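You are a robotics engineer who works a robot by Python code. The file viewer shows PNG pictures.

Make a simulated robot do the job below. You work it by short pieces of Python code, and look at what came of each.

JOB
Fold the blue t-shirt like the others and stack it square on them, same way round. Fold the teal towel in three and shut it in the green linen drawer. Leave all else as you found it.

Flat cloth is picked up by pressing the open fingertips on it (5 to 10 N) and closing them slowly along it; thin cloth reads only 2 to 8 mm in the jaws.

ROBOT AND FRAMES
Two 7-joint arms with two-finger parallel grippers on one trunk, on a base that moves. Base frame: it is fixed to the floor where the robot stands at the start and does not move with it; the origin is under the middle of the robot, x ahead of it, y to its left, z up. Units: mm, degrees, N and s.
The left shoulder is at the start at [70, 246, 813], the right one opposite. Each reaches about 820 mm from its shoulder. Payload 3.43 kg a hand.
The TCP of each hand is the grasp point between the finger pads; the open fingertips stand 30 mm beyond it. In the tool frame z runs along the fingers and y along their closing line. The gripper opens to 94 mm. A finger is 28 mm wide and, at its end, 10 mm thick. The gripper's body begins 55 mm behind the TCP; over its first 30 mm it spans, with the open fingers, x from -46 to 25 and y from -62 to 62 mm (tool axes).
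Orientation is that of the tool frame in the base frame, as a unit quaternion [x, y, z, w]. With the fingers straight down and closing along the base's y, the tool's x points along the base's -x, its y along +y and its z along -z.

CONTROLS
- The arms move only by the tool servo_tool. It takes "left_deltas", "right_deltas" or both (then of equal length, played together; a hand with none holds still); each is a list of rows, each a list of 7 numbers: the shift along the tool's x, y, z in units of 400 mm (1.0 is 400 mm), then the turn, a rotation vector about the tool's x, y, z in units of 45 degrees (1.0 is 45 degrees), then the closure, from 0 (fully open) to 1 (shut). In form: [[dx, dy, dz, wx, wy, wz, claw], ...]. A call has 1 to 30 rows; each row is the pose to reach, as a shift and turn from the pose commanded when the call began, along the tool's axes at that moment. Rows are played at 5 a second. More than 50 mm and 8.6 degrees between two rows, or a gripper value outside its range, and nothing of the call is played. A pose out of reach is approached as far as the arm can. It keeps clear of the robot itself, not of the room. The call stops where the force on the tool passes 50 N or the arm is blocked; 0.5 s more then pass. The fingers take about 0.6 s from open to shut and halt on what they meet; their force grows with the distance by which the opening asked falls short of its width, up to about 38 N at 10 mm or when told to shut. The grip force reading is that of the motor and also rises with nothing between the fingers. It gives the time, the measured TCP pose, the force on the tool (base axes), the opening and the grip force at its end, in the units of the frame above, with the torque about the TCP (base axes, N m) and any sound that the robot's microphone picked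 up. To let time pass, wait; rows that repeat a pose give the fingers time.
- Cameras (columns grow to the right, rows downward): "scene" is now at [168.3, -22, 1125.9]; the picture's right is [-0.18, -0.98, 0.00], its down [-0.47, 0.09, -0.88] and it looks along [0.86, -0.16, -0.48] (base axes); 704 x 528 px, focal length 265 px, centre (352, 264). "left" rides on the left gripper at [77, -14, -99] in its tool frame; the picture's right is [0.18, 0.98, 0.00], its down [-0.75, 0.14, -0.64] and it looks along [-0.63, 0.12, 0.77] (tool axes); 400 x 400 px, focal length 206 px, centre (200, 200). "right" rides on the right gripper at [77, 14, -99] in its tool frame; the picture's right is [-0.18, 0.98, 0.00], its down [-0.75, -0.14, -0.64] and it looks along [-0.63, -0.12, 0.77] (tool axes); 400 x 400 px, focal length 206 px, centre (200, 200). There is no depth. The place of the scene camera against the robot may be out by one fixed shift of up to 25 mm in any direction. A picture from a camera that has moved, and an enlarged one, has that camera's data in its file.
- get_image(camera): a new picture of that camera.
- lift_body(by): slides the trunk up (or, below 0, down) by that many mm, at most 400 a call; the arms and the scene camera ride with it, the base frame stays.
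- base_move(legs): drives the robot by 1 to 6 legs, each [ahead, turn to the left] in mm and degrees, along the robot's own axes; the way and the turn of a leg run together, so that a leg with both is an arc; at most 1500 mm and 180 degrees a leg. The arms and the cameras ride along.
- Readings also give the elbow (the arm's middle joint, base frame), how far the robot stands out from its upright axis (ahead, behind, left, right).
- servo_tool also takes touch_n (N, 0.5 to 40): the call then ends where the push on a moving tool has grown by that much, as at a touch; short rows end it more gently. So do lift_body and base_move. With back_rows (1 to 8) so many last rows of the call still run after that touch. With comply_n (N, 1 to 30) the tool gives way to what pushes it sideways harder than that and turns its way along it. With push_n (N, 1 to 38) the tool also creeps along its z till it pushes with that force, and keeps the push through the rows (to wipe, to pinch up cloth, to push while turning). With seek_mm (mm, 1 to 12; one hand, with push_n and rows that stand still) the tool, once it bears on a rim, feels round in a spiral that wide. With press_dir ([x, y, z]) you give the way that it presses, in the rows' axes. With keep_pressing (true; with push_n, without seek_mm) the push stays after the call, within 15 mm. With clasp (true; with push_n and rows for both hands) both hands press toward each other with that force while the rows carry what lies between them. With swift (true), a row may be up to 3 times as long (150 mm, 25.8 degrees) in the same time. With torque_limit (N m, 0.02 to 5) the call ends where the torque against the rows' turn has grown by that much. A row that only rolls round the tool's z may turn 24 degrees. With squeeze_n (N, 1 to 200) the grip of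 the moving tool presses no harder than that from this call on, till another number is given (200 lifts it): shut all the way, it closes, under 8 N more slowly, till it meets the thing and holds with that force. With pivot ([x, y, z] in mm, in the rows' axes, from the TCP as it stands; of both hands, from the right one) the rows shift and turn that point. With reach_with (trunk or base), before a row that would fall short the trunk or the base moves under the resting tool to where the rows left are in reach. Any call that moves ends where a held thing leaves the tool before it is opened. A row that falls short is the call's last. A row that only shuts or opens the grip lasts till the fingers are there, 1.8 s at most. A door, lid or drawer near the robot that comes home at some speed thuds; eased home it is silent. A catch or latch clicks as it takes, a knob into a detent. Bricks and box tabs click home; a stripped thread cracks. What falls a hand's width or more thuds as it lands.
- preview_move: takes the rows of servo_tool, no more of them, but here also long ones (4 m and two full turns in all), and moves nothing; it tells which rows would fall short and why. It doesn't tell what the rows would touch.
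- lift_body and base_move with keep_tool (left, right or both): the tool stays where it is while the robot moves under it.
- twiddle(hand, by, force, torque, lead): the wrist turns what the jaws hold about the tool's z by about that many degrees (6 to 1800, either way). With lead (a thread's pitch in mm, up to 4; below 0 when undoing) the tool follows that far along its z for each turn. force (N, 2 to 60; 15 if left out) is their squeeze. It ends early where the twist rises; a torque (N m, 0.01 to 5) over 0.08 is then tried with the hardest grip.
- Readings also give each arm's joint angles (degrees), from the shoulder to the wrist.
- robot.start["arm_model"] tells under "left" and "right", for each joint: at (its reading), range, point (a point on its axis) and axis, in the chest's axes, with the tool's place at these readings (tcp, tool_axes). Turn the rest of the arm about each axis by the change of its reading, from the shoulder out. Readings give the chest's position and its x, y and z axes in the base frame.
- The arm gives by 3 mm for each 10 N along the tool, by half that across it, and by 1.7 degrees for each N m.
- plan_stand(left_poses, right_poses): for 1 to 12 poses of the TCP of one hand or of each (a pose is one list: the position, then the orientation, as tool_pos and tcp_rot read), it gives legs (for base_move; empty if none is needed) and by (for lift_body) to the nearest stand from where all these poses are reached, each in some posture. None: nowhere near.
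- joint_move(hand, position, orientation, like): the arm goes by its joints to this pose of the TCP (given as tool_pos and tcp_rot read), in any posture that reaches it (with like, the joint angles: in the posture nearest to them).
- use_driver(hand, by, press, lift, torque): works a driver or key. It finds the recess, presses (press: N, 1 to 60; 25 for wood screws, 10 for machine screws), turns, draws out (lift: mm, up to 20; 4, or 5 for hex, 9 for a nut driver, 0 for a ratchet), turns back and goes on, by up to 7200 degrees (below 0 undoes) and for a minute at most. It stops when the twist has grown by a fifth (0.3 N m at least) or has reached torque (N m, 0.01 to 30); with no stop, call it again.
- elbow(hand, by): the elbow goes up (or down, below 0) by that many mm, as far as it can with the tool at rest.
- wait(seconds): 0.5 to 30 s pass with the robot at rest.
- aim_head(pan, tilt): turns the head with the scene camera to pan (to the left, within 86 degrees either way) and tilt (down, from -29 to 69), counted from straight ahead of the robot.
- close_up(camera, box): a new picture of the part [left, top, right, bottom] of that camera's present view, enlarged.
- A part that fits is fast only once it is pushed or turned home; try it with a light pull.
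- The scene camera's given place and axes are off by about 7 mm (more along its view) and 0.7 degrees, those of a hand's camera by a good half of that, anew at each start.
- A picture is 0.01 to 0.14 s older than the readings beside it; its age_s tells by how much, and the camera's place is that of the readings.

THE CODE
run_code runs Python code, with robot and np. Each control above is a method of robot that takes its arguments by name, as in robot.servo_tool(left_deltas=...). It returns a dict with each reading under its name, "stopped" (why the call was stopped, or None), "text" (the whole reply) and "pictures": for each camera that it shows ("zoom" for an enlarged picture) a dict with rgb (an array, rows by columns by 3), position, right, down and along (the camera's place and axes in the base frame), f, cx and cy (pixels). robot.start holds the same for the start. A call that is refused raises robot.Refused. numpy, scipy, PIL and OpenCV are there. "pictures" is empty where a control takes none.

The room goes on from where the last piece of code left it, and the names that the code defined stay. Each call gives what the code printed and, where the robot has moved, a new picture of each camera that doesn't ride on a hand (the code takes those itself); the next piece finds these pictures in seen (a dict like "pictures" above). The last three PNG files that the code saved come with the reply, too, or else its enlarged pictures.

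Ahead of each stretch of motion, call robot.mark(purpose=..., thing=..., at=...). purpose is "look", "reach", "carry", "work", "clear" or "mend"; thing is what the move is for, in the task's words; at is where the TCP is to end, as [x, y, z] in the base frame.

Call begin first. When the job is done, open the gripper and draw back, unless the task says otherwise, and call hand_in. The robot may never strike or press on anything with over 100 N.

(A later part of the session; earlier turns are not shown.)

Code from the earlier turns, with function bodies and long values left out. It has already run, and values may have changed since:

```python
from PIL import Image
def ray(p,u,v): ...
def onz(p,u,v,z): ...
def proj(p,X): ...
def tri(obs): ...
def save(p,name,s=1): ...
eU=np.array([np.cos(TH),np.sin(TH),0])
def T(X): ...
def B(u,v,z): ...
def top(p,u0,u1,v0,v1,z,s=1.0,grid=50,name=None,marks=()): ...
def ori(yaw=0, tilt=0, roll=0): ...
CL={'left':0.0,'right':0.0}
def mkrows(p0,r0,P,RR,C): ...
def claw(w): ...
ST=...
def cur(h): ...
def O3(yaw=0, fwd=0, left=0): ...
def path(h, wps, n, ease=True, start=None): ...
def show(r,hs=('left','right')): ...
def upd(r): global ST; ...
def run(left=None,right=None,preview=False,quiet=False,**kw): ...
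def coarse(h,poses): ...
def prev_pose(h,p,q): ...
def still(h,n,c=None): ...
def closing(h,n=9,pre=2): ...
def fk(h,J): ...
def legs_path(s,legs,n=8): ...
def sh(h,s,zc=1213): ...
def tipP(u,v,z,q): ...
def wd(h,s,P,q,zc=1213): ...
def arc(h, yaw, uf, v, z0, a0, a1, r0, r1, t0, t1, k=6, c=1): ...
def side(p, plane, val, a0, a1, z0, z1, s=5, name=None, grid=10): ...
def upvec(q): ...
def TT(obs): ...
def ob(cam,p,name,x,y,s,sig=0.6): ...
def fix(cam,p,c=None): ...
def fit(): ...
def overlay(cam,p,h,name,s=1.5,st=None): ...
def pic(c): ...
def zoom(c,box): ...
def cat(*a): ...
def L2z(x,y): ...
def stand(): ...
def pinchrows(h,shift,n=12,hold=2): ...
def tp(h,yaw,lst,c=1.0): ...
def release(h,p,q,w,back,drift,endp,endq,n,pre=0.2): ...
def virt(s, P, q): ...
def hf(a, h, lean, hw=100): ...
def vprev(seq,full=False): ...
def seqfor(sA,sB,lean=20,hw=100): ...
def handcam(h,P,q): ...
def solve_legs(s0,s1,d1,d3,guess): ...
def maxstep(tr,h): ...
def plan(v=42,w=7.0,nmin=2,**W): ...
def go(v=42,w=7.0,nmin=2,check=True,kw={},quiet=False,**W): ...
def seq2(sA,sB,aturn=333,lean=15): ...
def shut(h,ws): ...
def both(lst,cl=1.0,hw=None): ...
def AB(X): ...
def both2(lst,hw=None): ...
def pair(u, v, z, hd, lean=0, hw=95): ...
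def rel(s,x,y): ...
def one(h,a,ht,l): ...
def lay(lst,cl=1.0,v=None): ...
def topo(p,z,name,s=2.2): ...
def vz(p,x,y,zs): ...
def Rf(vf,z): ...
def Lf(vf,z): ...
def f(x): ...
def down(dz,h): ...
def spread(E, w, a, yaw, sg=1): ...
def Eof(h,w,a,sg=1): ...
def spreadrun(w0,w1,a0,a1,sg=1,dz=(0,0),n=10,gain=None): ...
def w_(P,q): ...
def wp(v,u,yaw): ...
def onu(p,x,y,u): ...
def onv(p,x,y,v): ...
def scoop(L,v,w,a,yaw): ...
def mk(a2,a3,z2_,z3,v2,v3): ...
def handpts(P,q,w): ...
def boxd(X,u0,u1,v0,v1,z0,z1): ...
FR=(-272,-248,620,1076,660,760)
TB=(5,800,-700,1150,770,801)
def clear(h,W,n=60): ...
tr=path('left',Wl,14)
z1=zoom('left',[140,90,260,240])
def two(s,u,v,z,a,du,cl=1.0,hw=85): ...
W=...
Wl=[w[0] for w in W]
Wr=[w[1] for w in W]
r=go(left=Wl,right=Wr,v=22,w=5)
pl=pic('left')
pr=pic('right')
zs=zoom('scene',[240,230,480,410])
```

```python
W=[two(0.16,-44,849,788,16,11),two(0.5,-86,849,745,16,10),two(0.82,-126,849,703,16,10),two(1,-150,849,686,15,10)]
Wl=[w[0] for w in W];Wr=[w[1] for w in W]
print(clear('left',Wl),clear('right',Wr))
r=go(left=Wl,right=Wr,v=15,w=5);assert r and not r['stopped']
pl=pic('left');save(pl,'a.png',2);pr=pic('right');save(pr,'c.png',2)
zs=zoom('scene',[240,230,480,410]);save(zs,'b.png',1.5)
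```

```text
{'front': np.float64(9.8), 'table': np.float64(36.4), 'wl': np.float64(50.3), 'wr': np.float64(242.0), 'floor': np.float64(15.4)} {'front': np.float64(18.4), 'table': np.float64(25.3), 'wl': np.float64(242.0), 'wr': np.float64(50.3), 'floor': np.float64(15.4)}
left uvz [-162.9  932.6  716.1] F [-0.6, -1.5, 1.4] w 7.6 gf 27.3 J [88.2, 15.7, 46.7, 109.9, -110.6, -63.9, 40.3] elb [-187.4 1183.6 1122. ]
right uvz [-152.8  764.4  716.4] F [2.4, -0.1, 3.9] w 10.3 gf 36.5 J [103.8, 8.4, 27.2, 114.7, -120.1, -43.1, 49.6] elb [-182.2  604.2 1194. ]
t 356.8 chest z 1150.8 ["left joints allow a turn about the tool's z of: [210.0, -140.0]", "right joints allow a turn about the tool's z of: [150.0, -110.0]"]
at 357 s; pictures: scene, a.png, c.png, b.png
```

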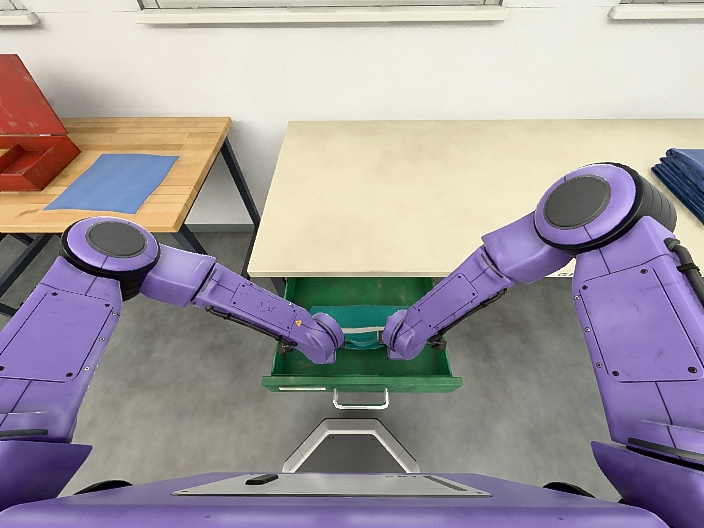

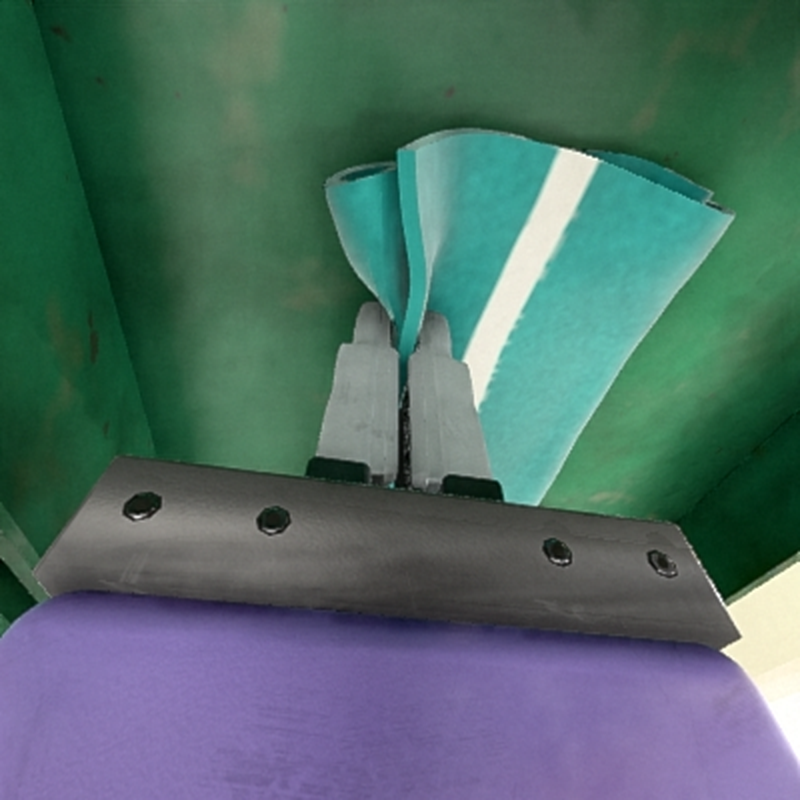

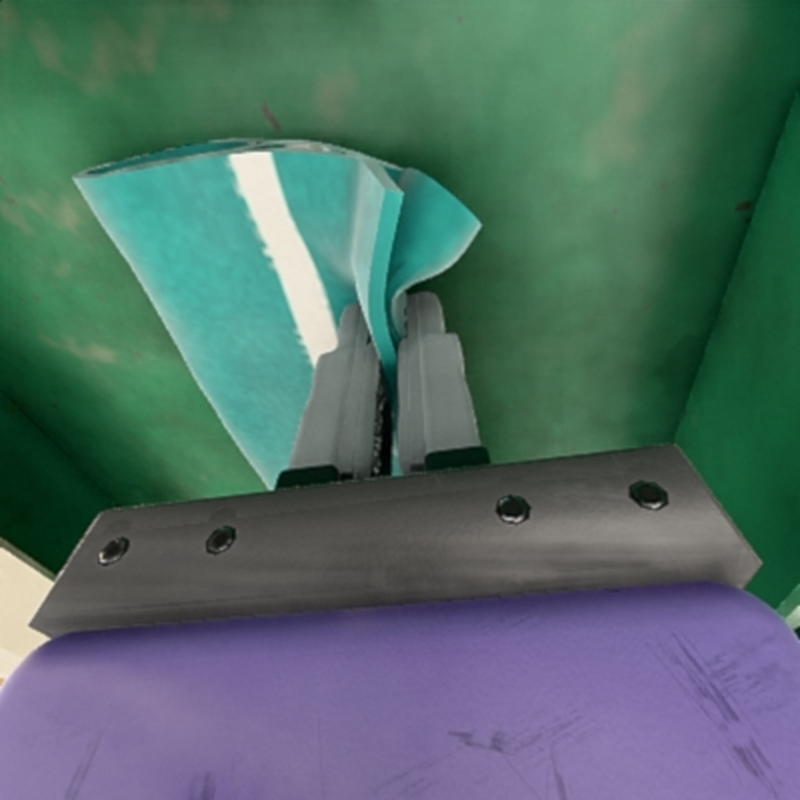

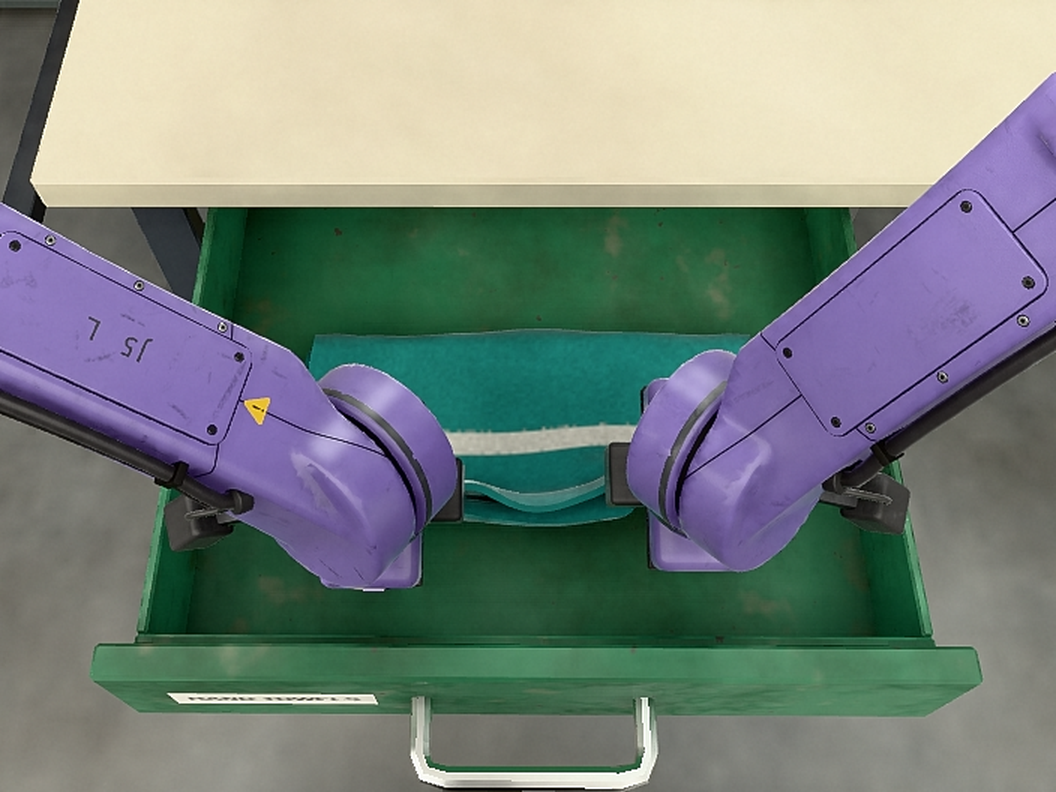

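```python
W=[two(0.2,-152,849,690,15,10,claw(26)),two(0.45,-160,849,696,11,10,claw(62)),two(0.7,-163,849,722,12,10,claw(62)),two(1,-160,849,775,16,10,claw(62))]
Wl=[w[0] for w in W];Wr=[w[1] for w in W]
print(clear('left',Wl),clear('right',Wr))
robot.mark(purpose='clear',thing='teal towel',at=[float(a) for a in Wl[-1][1]])
r=go(left=Wl,right=Wr,v=20,nmin=11);assert r and not r['stopped']
pl=pic('left');save(pl,'a.png',2);pr=pic('right');save(pr,'c.png',2)
zs=zoom('scene',[240,230,480,410]);save(zs,'b.png',1.5)
```

```text
{'front': np.float64(7.6), 'table': np.float64(122.1), 'wl': np.float64(52.0), 'wr': np.float64(240.6), 'floor': np.float64(16.0)} {'front': np.float64(17.1), 'table': np.float64(112.6), 'wl': np.float64(241.9), 'wr': np.float64(51.1), 'floor': np.float64(16.0)}
left uvz [-173.3  934.7  804.3] F [-1.1, -1.3, -0.1] w 60.4 gf 0.1 J [102.4, 19.7, 49.9, 123.7, -100.0, -68.9, 42.2] elb [-193.5 1202.7 1189. ]
right uvz [-162.3  763.3  803.6] F [0.7, 1.1, -0.5] w 61.2 gf 0.1 J [122.3, 9.9, 28.9, 128.1, -108.4, -40.9, 44.8] elb [-211.4  597.4 1279. ]
t 359.8 chest z 1147.0 ["left joints allow a turn about the tool's z of: [220.0, -130.0]", "right joints allow a turn about the tool's z of: [140.0, -120.0]"]
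at 360 s; pictures: scene, a.png, c.png, b.png
```

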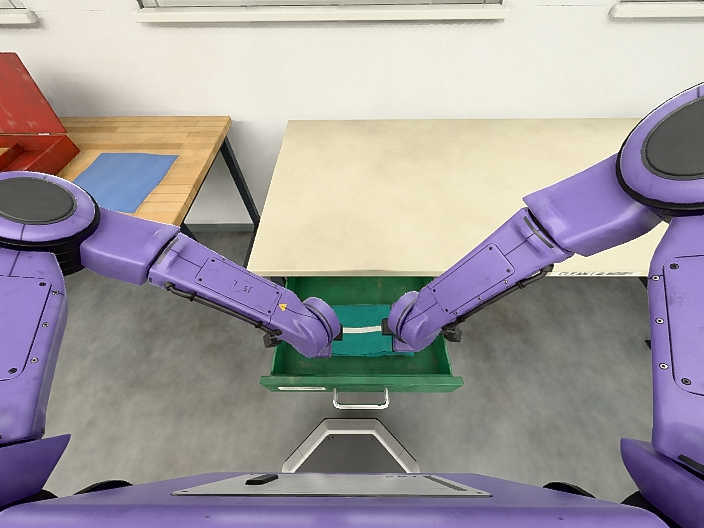

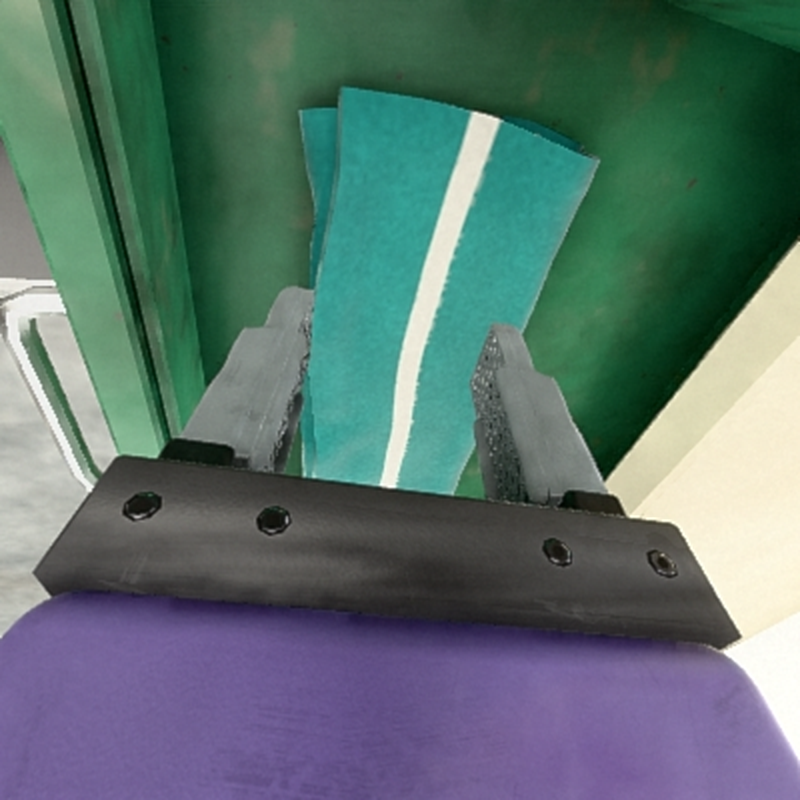

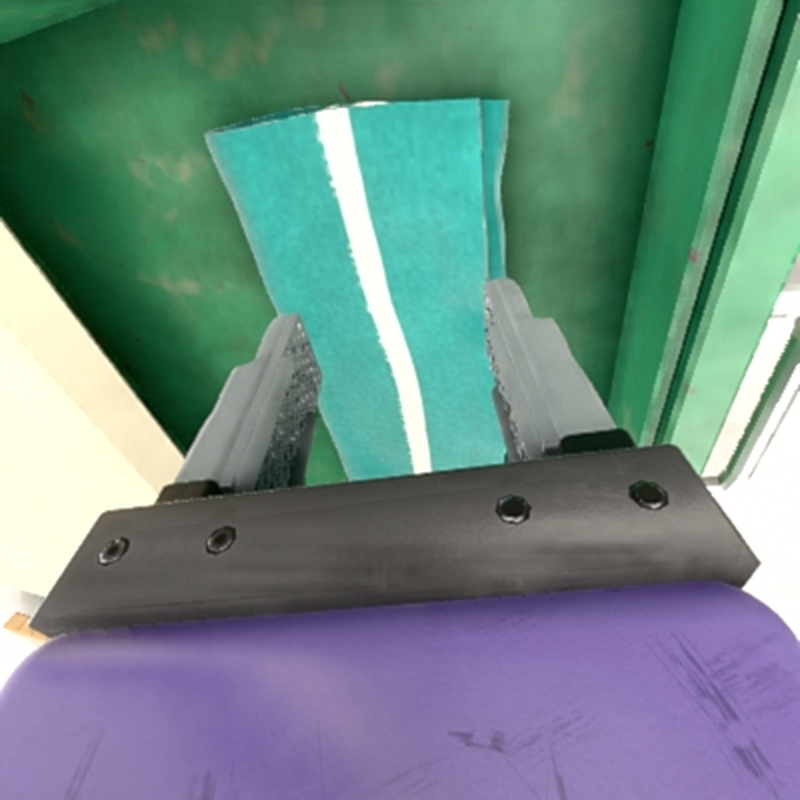

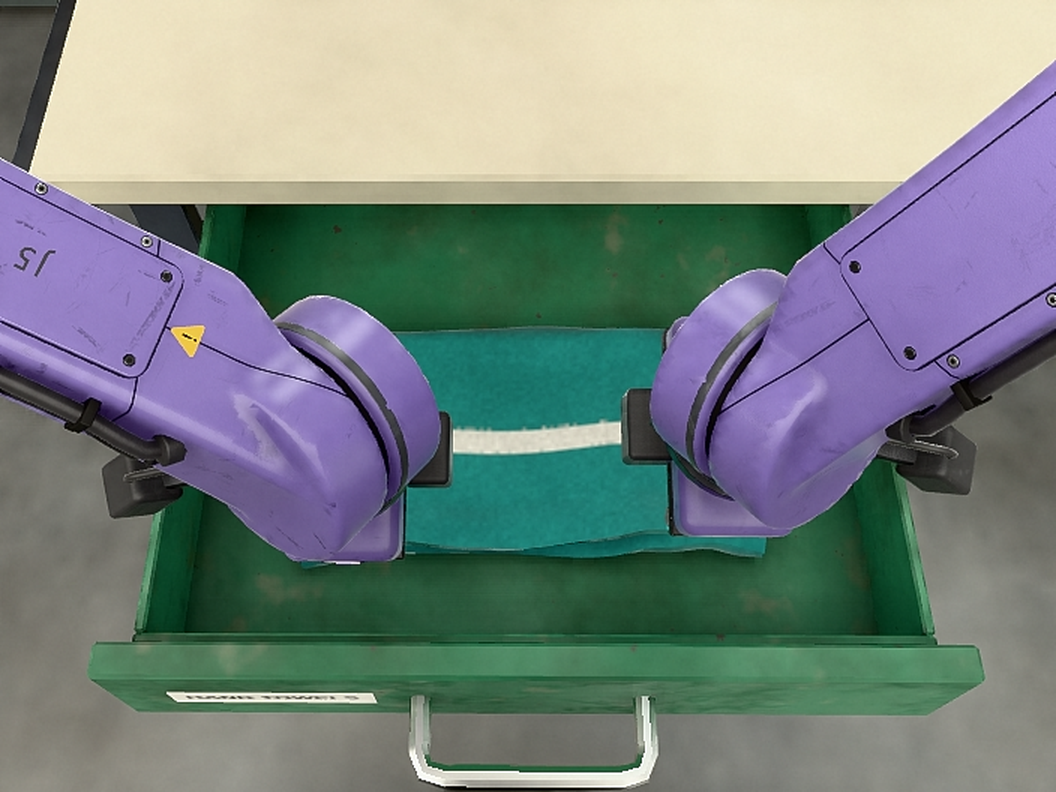

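```python
a=top(pl,-230,-10,850,1030,680,3.5,grid=20);b=top(pr,-230,-10,670,850,680,3.5,grid=20)
im=Image.new('RGB',(1260,770));im.paste(a,(0,0));im.paste(b,(630,0));im.save('a.png')
qh=O3(90,55)
Wr=[(0.28,B(-225,800,822),O3(90,44),claw(34)),(0.48,B(-275,828,812),O3(90,57),claw(28)),(0.67,B(-327,845,779),O3(90,56),claw(27)),(0.85,B(-343,849,737),O3(90,55),claw(27)),(1,B(-318,849,718.5),qh,claw(26))]
Wl=[(0.45,B(-175,1010,880),O3(-90,12),claw(80)),(1,B(-170,1130,930),O3(-90,5),0)]
print(clear('left',Wl),clear('right',Wr))
go(left=Wl,right=Wr,v=28,check='only')
print('front now',T(onz(zs,100/1.5,644/1.5,759)),T(onz(zs,90/1.5,676/1.5,759)),'bar',T(onz(zs,530/1.5,778/1.5,712)))
```

```text
{'front': np.float64(41.5), 'table': np.float64(129.9), 'wl': np.float64(94.7), 'wr': np.float64(259.2), 'floor': np.float64(97.6)} {'front': np.float64(8.2), 'table': np.float64(121.2), 'wl': np.float64(181.2), 'wr': np.float64(118.8), 'floor': np.float64(55.7)}
NOT RUN 14 right hand would fall short: row 6, 7, 8, 9, 10, 11, 12, 13, 14 (row 6: the arm would meet the robot's body; short by 14.0 mm and 3.0 degrees; another posture of the arm reaches the last pose; with reach_with the robot looks for a place from which the rows are in reach)
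front now [-256.4 1072.9  759. ] [-271.7 1075.   759. ] bar [-311.8  850.9  712. ]
at 360 s; pictures: scene, a.png
```

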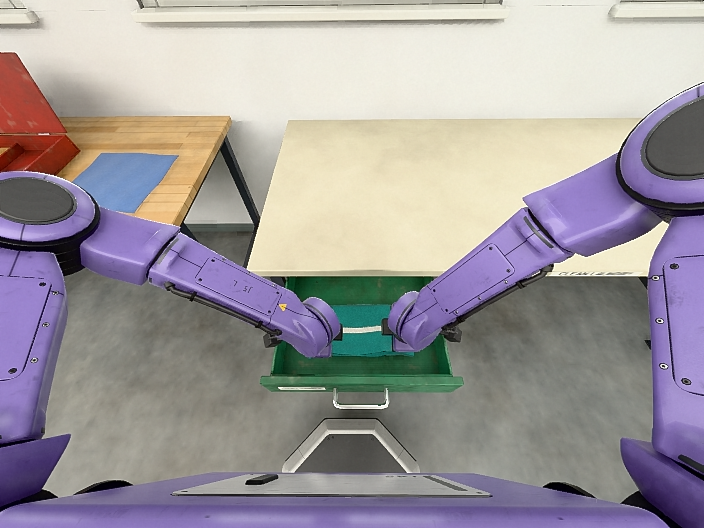

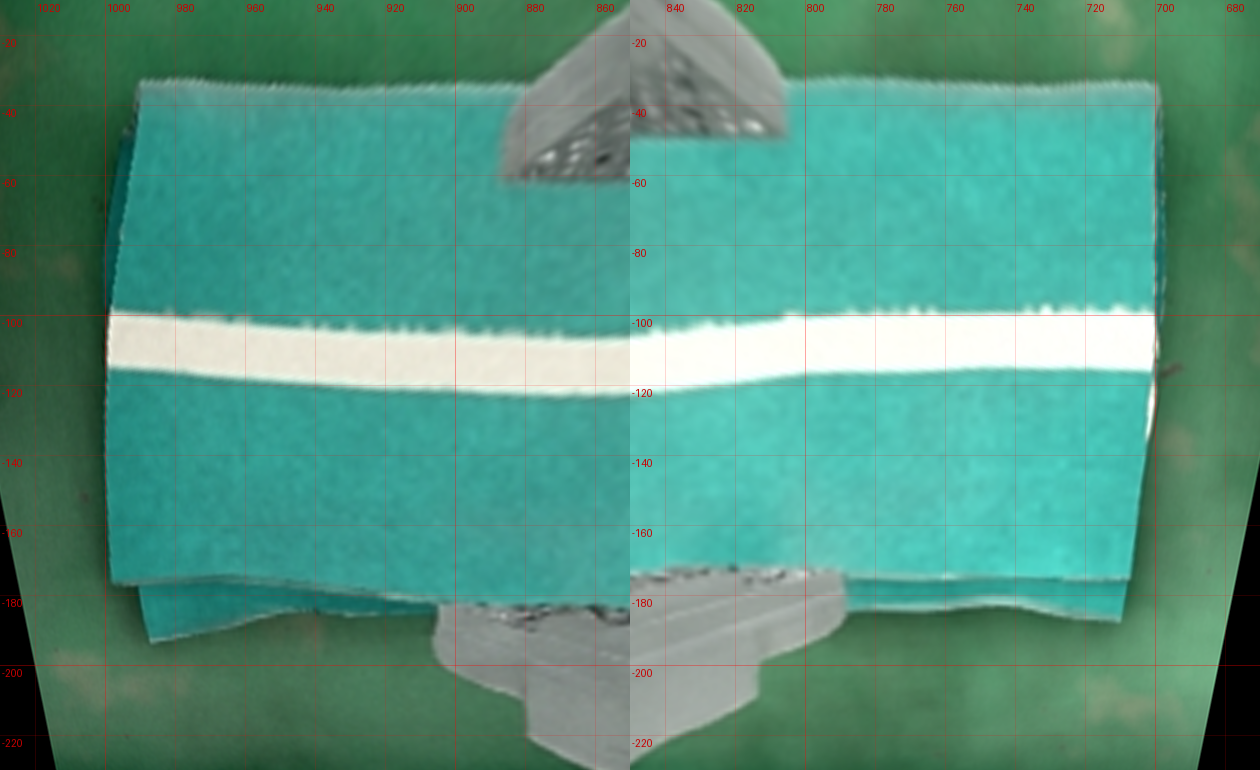

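```python
def hp(a,back,v=849,ub=-309.5):
    ar=np.radians(a);return B(ub-(9+back)*np.sin(ar),v,712+(9+back)*np.cos(ar))
cands={}
for a in(35,40,45,50):
  for v in(849,835):
    q=O3(90,a)
    Wr=[(0.3,B(-230,795,818),O3(90,16+0.55*(a-16)),claw(34)),(0.52,B(-285,v-15,808),O3(90,a-3),claw(28)),(0.72,B(-322,v-2,778),q,claw(27)),(0.87,hp(a,30,v),q,claw(27)),(1,hp(a,0,v),q,claw(26))]
    cands[a,v]=Wr
    print(a,v,clear('right',Wr)['front'],'table gap when shut',round(boxd(handpts(hp(a,0,v,-24.5),q,12),*TB),1),end=' ');go(left=Wl,right=Wr,v=28,check='only')
```

```text
35 849 6.6 table gap when shut 15.4 NOT RUN 12 right hand would fall short: row 6, 7, 8, 9, 10, 11, 12 (row 6: the arm would meet the robot's body; short by 12.0 mm and 1.0 degrees; another posture of the arm reaches the last pose; with reach_with the robot looks for a place from which the rows are in reach)
35 835 6.6 table gap when shut 15.4 NOT RUN 11 right hand would fall short: row 6, 7, 8, 9, 10, 11 (row 6: the arm would meet the robot's body; short by 26.0 mm and 2.0 degrees; another posture of the arm reaches the last pose; with reach_with the robot looks for a place from which the rows are in reach)
40 849 6.4 table gap when shut 23.1 NOT RUN 12 right hand would fall short: row 6, 7, 8, 9, 10, 11, 12 (row 6: the arm would meet the robot's body; short by 23.0 mm and 3.0 degrees; another posture of the arm reaches the last pose; with reach_with the robot looks for a place from which the rows are in reach)
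40 835 6.4 table gap when shut 23.1 NOT RUN 11 right hand would fall short: row 5, 6, 7, 8, 9, 10, 11 (row 5: the arm would meet the robot's body; short by 10.0 mm and 1.0 degrees; another posture of the arm reaches the last pose; with reach_with the robot looks for a place from which the rows are in reach)
45 849 6.4 table gap when shut 30.9 NOT RUN 12 right hand would fall short: row 5, 6, 7, 8, 9, 10, 11, 12 (row 5: the arm would meet the robot's body; short by 8.0 mm and 1.0 degrees; another posture of the arm reaches the last pose; with reach_with the robot looks for a place from which the rows are in reach)
45 835 6.4 table gap when shut 30.9 NOT RUN 12 right hand would fall short: row 5, 6, 7, 8, 9, 10, 11, 12 (row 5: the arm would meet the robot's body; short by 7.0 mm and 1.0 degrees; another posture of the arm reaches the last pose; with reach_with the robot looks for a place from which the rows are in reach)
50 849 6.6 table gap when shut 38.7 NOT RUN 12 right hand would fall short: row 5, 6, 7, 8, 9, 10, 11, 12 (row 5: the arm would meet the robot's body; short by 15.0 mm and 3.0 degrees; another posture of the arm reaches the last pose; with reach_with the robot looks for a place from which the rows are in reach)
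50 835 6.6 table gap when shut 38.7 NOT RUN 12 right hand would fall short: row 5, 6, 7, 8, 9, 10, 11, 12 (row 5: the arm would meet the robot's body; short by 15.0 mm and 3.0 degrees; another posture of the arm reaches the last pose; with reach_with the robot looks for a place from which the rows are in reach)
at 360 s; pictures: scene
```

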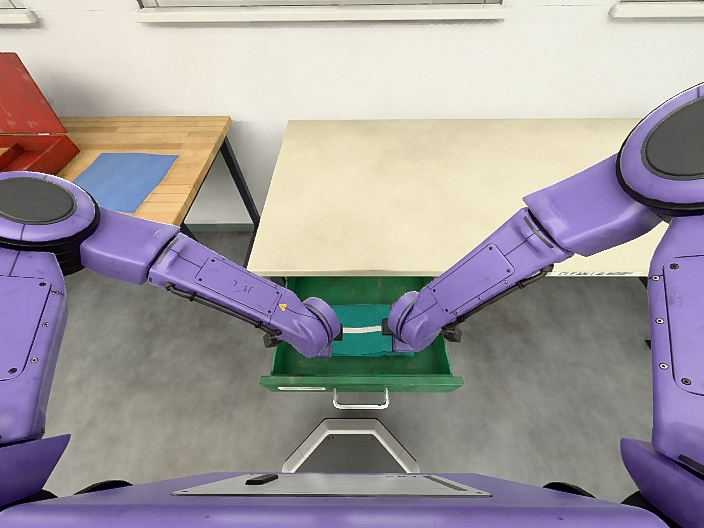

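```python
for a in(40,50):
  for v in(849,865):
    q=O3(-90,a)
    W_=[(0.3,B(-232,915,818),O3(-90,16+0.55*(a-16)),claw(34)),(0.52,B(-285,v+15,808),O3(-90,a-3),claw(28)),(0.72,B(-322,v+2,778),q,claw(27)),(0.87,hp(a,30,v),q,claw(27)),(1,hp(a,0,v),q,claw(26))]
    W2=[(0.45,B(-165,690,880),O3(90,12),claw(80)),(1,B(-160,600,930),O3(90,5),0)]
    print('left',a,v,end=' ');go(left=W_,right=W2,v=28,check='only')
s=stand()
for back in(50,80,110):
    sv=(s[0]-back,s[1],s[2]);Wr=cands[45,849]
    Ps,qs,cs=path('right',Wr,14,start=(cur('right')[0]-back*eU,cur('right')[1]))
    seq=[(sv,None,(p_,q_)) for p_,q_ in zip(Ps,qs)]+[(sv,None,(hp(45,0,849,ub),O3(90,45))) for ub in(-220,-120,-20)]
    print(back,vprev(seq))
```

```text
left 40 849 NOT RUN 12 left hand would fall short: row 6, 7, 8, 9, 10, 11, 12 (row 6: the arm would meet the robot's body; short by 25.0 mm and 2.0 degrees; another posture of the arm reaches the last pose; with reach_with the robot looks for a place from which the rows are in reach)
left 40 865 NOT RUN 11 left hand would fall short: row 5, 6, 7, 8, 9, 10, 11 (row 5: the arm would meet the robot's body; short by 12.0 mm and 1.0 degrees; another posture of the arm reaches the last pose; with reach_with the robot looks for a place from which the rows are in reach)
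left 50 849 NOT RUN 12 left hand would fall short: row 5, 6, 7, 8, 9, 10, 11, 12 (row 5: the arm would meet the robot's body; short by 19.0 mm and 3.0 degrees; another posture of the arm reaches the last pose; with reach_with the robot looks for a place from which the rows are in reach)
left 50 865 NOT RUN 12 left hand would fall short: row 5, 6, 7, 8, 9, 10, 11, 12 (row 5: the arm would meet the robot's body; short by 17.0 mm and 3.0 degrees; another posture of the arm reaches the last pose; with reach_with the robot looks for a place from which the rows are in reach)
50 right hand would fall short: row 16, 17 (row 16: the arm would meet the other arm; short by 18.0 mm and 0.0 degrees
80 right hand would fall short: row 16, 17 (row 16: the arm would meet the other arm; short by 48.0 mm and 0.0 degrees
110 right hand would fall short: row 16, 17 (row 16: the arm would meet the other arm; short by 78.0 mm and 0.0 degrees
at 360 s; pictures: scene
```

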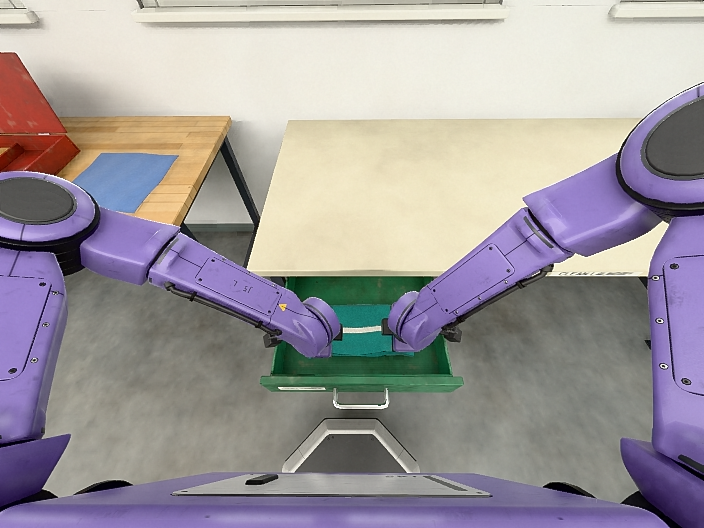

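```python
q=O3(90,45)
robot.mark(purpose='reach',thing='green linen drawer',at=[float(a) for a in hp(45,0)])
r=go(left=Wl,right=[(0.5,B(-178,790,818),O3(90,26),claw(40)),(1,B(-200,825,820),O3(90,38),claw(27))],v=35);assert r and not r['stopped']
print(round(boxd(handpts(cur('right')[0]-70*eU,cur('right')[1],27),*FR)))
r=upd(robot.base_move(legs=[[-70,0]]));show(r);print(stand())
Wr=[(0.45,B(-322,846,779),q,claw(27)),(0.75,hp(45,32),q,claw(27)),(1,hp(45,0),q,claw(26))]
print(clear('right',Wr));go(right=Wr,v=22,check='only')
zs=zoom('scene',[240,230,480,410]);save(zs,'b.png',1.5);pr=pic('right');save(pr,'a.png',2)
print('bar',[T(onz(zs,x/1.5,y/1.5,712)) for x,y in()])
```

```text
left uvz [-170.3 1129.5  930.1] F [-0.9, -0.9, -0.3] w 93.9 gf 0.0 J [133.5, 70.8, 38.4, 137.5, -68.5, -84.8, -4.0] elb [-373.7 1392.5 1211. ]
right uvz [-199.9  826.   820. ] F [1.5, 0.4, -1.1] w 28.1 gf 0.0 J [115.9, -7.3, 38.9, 132.9, -113.3, -78.3, 88.2] elb [-202.8  688.8 1254. ]
t 362.1 chest z 1150.8 ["left joints allow a turn about the tool's z of: [170.0, -180.0]", "right joints allow a turn about the tool's z of: [160.0, -60.0]"]
22
left uvz [-237.5 1129.5  929.3] F [-0.3, -0.5, 0.1] w 93.9 gf 0.1 J [133.5, 70.8, 38.3, 137.5, -68.5, -84.8, -3.9] elb [-442.2 1392.8 1211. ]
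right uvz [-267.3  825.7  818.8] F [1.5, 0.9, -0.7] w 28.1 gf 0.0 J [115.7, -7.5, 38.8, 132.9, -113.4, -78.5, 88.5] elb [-271.2  689.1 1253. ]
t 363.7 chest z 1150.7 []
[-606.4  878.5    0.2]
{'front': np.float64(6.4), 'table': np.float64(236.6), 'wl': np.float64(174.9), 'wr': np.float64(165.8), 'floor': np.float64(52.2)}
ok 9
bar []
at 364 s; pictures: scene, b.png, a.png
```

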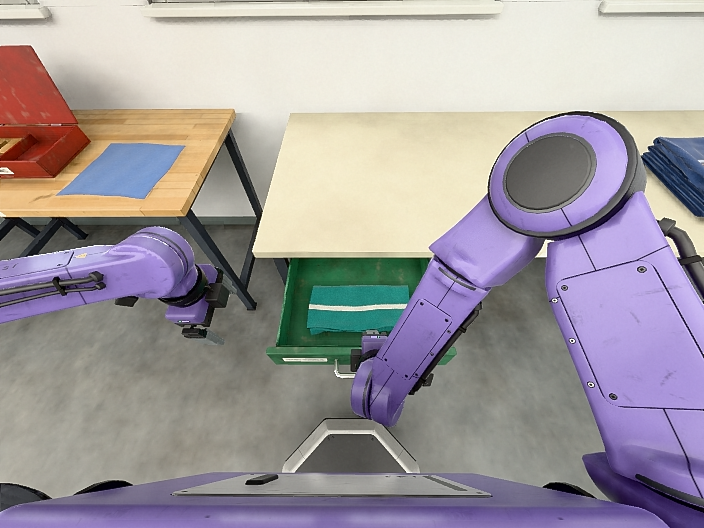

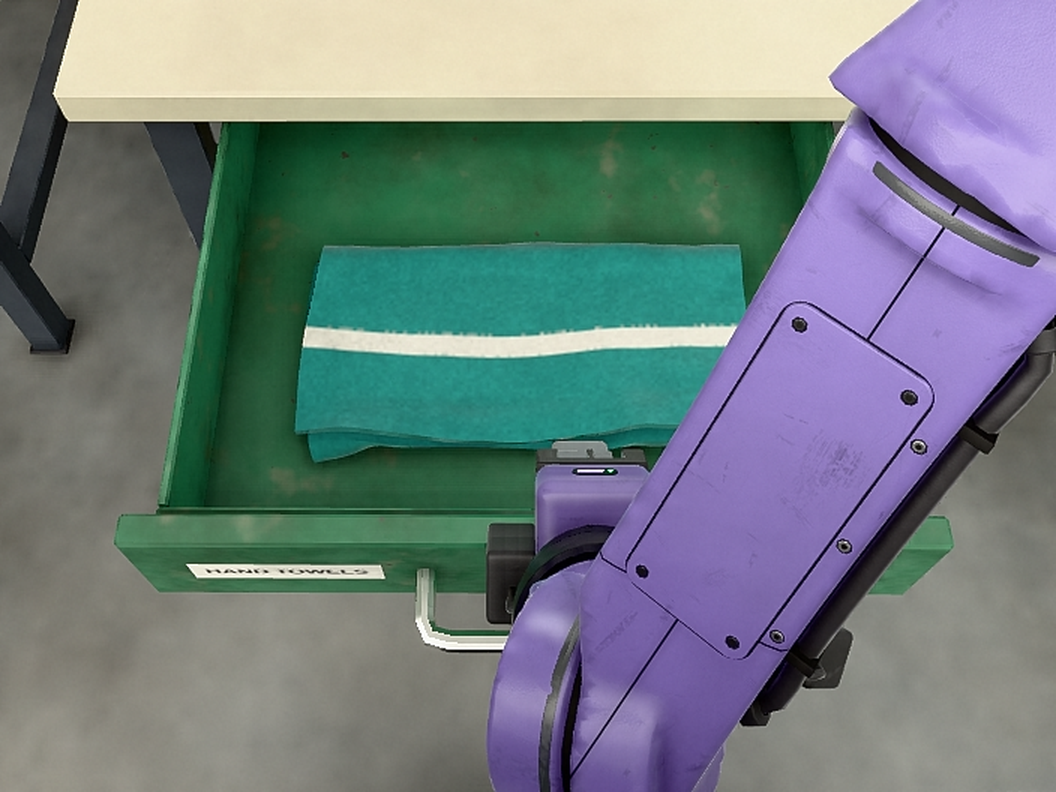

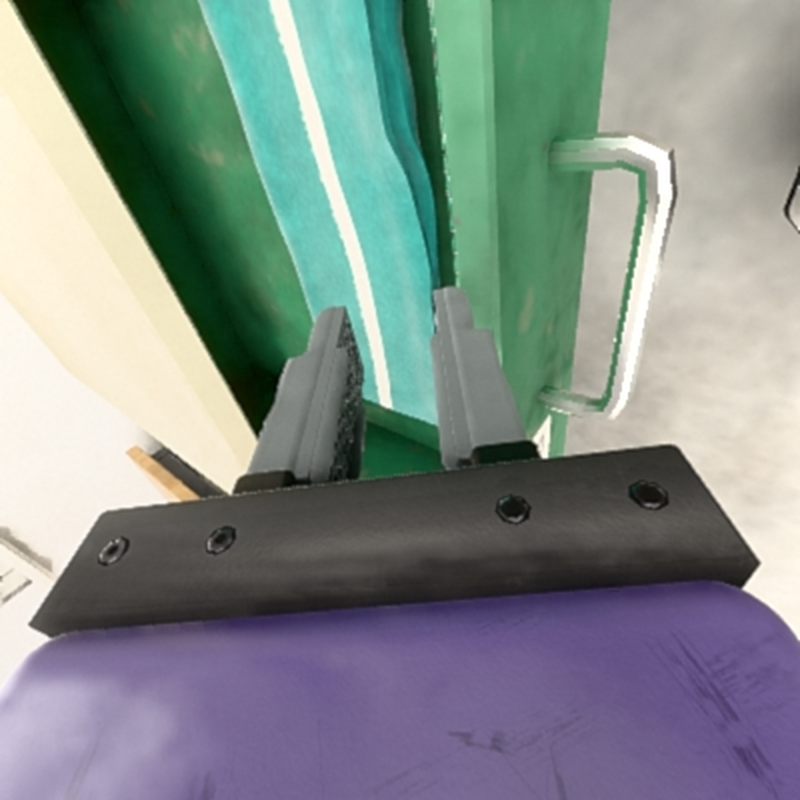

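```python
bar=T(onz(pr,641/2,270/2,712));print('bar',bar);ub=float(bar[0]);assert abs(ub+309.5)<6
Wr=[(0.2,B(-296,835,808),O3(90,41),claw(27)),(0.48,B(-328,846,778),q,claw(27)),(0.75,hp(45,32,849,ub),q,claw(27)),(1,hp(45,1,849,ub),q,claw(26))]
Ps,qs,cs=path('right',Wr,30);print([round(boxd(handpts(p_,q_,27),*FR)) for p_,q_ in zip(Ps,qs)])
r=go(right=Wr,v=22);assert r and not r['stopped']
r=upd(robot.servo_tool(right_deltas=[[0,0,0,0,0,0,1.0]]*2));CL['right']=1.0;show(r,('right',))
assert 8<r['right_gripper_width']<15
robot.mark(purpose='work',thing='green linen drawer',at=[float(a) for a in hp(45,1,849,-24.5)])
P,q=cur('right')
r=go(right=[(1,P+(-24.5-ub-30)*eU,q,1.0)],v=22);assert r and not r['stopped']
pr=pic('right');save(pr,'a.png',2)
```

```text
bar [-307.9  830.5  712. ]
[20, 20, 19, 19, 19, 19, 20, 21, 22, 24, 27, 25, 25, 23, 22, 22, 24, 26, 27, 27, 26, 24, 22, 19, 16, 14, 11, 9, 7, 5]
right uvz [-316.   849.1  719.6] F [1.8, 1.4, -0.7] w 25.5 gf 0.0 J [81.8, -9.8, 34.1, 117.1, -118.6, -108.6, 100.3] elb [-261.4  698.9 1087. ]
t 366.1 chest z 1151.2 ["right joints allow a turn about the tool's z of: [120.0, -280.0]"]
right uvz [-315.5  849.3  719.5] F [1.3, 1.5, -0.3] w 11.8 gf 37.5 J [81.8, -9.8, 34.1, 117.0, -118.5, -108.6, 100.4] elb [-261.4  698.9 1087. ]
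t 366.8 chest z 1151.2 ["right joints allow a turn about the tool's z of: [120.0, -280.0]"]
right uvz [-64.  849.5 719.6] F [-2.7, 3.8, -0.7] w 11.8 gf 37.8 J [91.9, -4.6, 31.5, 85.3, -130.3, -57.7, 61.8] elb [-248.8  671.3 1135. ]
t 370.1 chest z 1151.0 ["right joints allow a turn about the tool's z of: [160.0, -250.0]"]
at 370 s; pictures: scene, a.png
```

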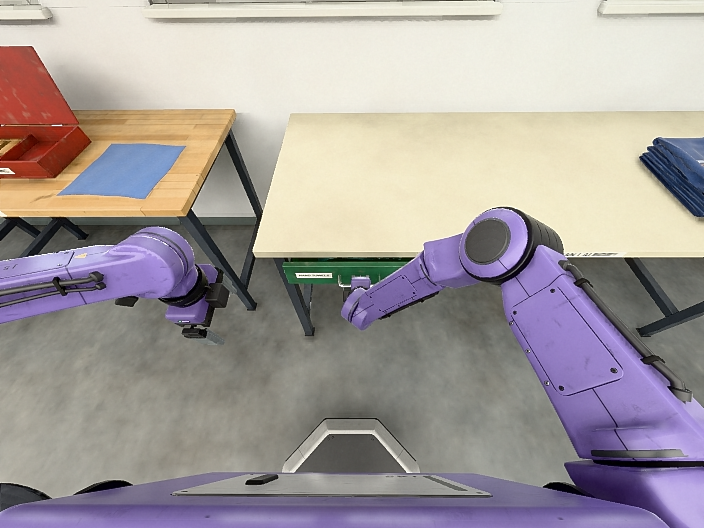

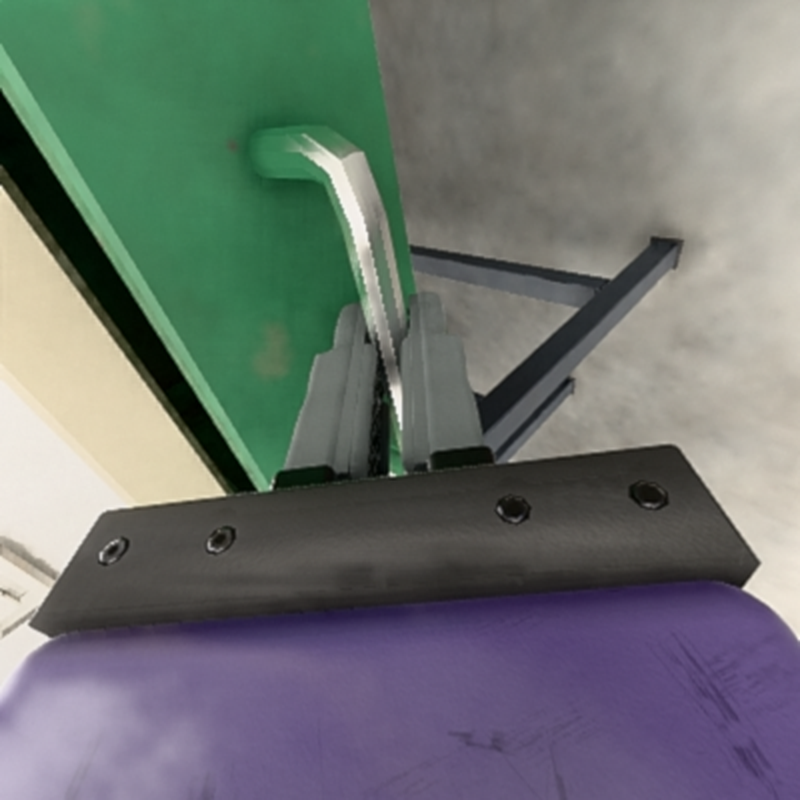

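```python
P,q=cur('right')
d=[9,18,24,28,31,33,35,37,39,41]
r=run(right=([P+x*eU for x in d],[q]*len(d),[1.0]*len(d)),touch_n=9)
print(r['text'][-250:])
pr=pic('right');save(pr,'a.png',2)
```

```text
STOPPED stopped in row 10 (right hand): the force on the tool changed by as much as was asked; the commanded pose now lies on the row's line, as far along as the tool got
right uvz [-30.4 849.5 719.5] F [0.1, 5.0, -0.7] w 11.8 gf 38.3 J [90.4, -5.0, 31.3, 77.9, -129.4, -52.0, 55.6] elb [-249.6  674.1 1127. ]
t 372.9 chest z 1150.6 ["right joints allow a turn about the tool's z of: [170.0, -240.0]", 'heard: click', "stopped in row 10 (right hand): the force on the tool changed by as much as was asked; the commanded pose now lies on the row's line, as far along as the tool got"]
55, 0.9668, -0.0003], [-0.0004, 0.0005, 1.0]]
head pan, tilt: [-0.1, 55.0]
heard: click
stopped in row 10 (right hand): the force on the tool changed by as much as was asked; the commanded pose now lies on the row's line, as far along as the tool got
at 373 s; pictures: scene, a.png
```

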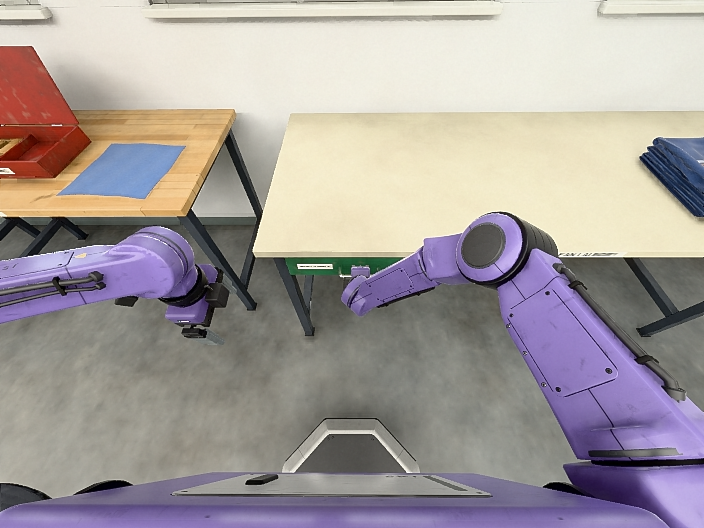

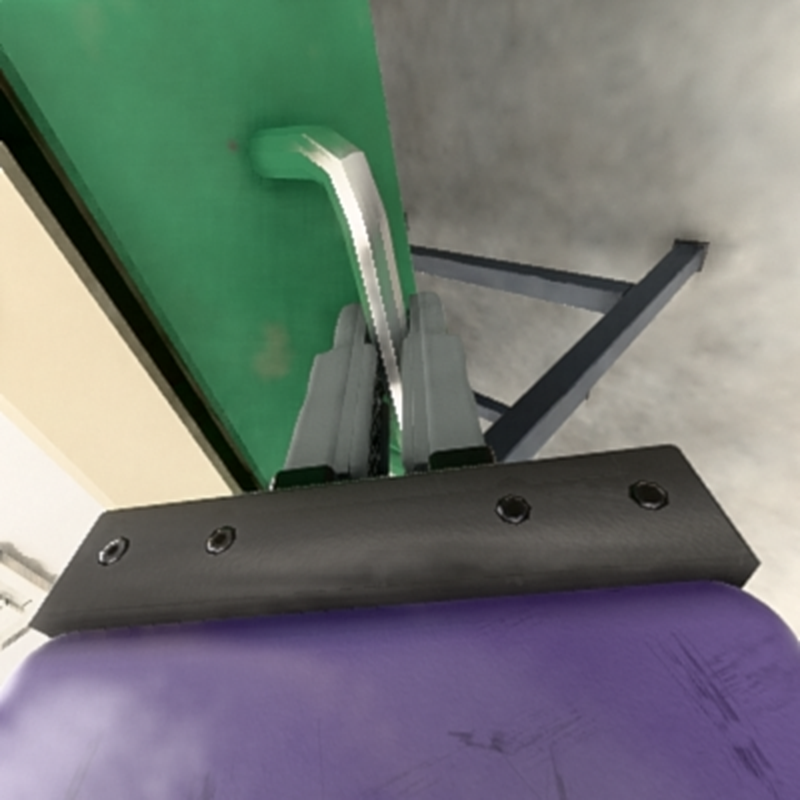

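```python
P,q=cur('right');dz=q.apply([0,0,1])
end=B(-225,660,915)
robot.mark(purpose='clear',thing='green linen drawer',at=[float(a) for a in end])
r=upd(robot.servo_tool(right_deltas=[[0,0,0,0,0,0,float(claw(25))]]));CL['right']=claw(25)
Wr=[(0.28,P-48*dz,q,claw(28)),(0.62,B(-150,780,830),O3(90,30),claw(75)),(1,end,O3(90,8),0)]
r=go(right=Wr,v=35);assert r and not r['stopped']
zs=zoom('scene',[250,220,470,330]);save(zs,'a.png',1.5)
z2=zoom('scene',[610,110,704,230]);save(z2,'b.png',1.2)
```

```text
right uvz [-227.6  661.1  914.6] F [1.1, 0.3, 0.0] w 92.7 gf 0.1 J [149.9, 35.2, 16.5, 137.0, -70.2, -43.9, -8.2] elb [-391.3  472.6 1346. ]
t 376.4 chest z 1151.5 ["right joints allow a turn about the tool's z of: [290.0, -170.0]"]
at 376 s; pictures: scene, a.png, b.png
```

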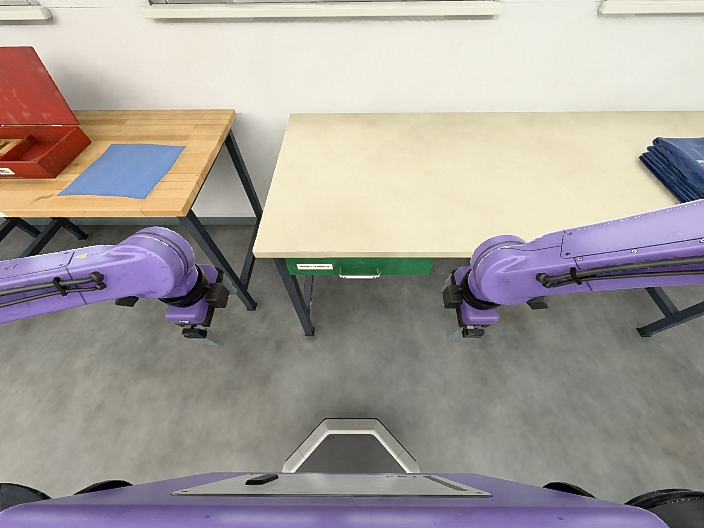

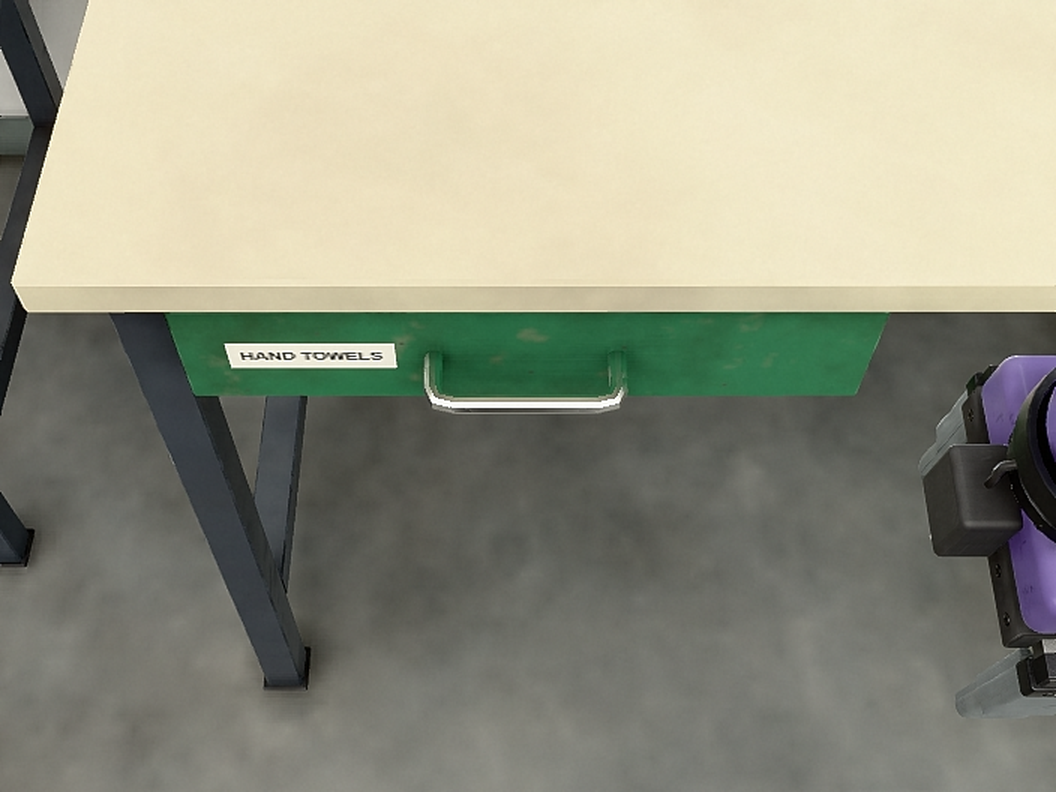

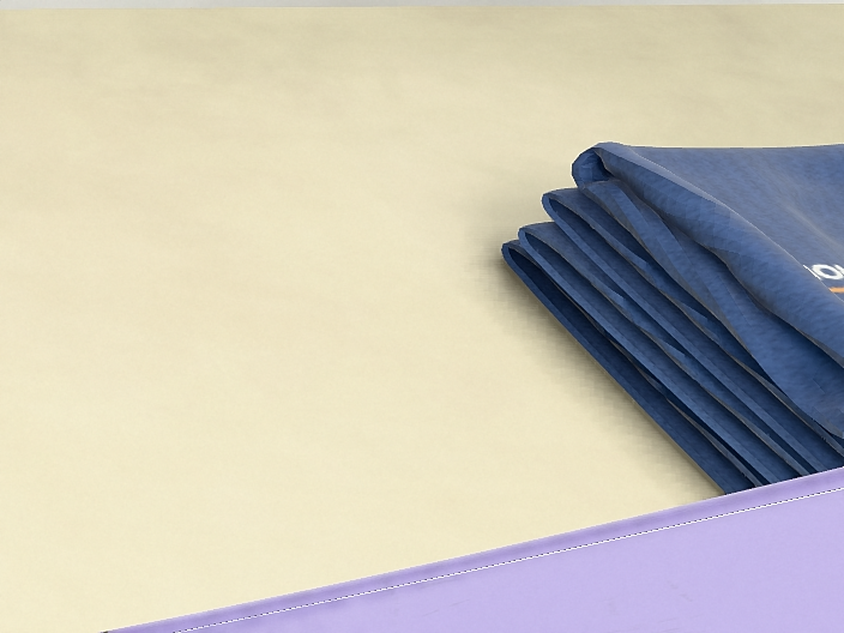

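```python
print('bar',T(onz(zs,520/1.5,403/1.5,712)),'roots',onu(zs,433/1.5,358/1.5,15),onu(zs,617/1.5,358/1.5,15))
print(ST['left_gripper_width'],ST['right_gripper_width'])
```

```text
bar [-25.2 852.3 712. ] roots [ 15.  909.4 703.8] [ 15.  787.7 703.6]
93.9 92.7
at 376 s; pictures: none, as the robot has not moved
```

Request:
hand_in()

```text
Handed in.
```

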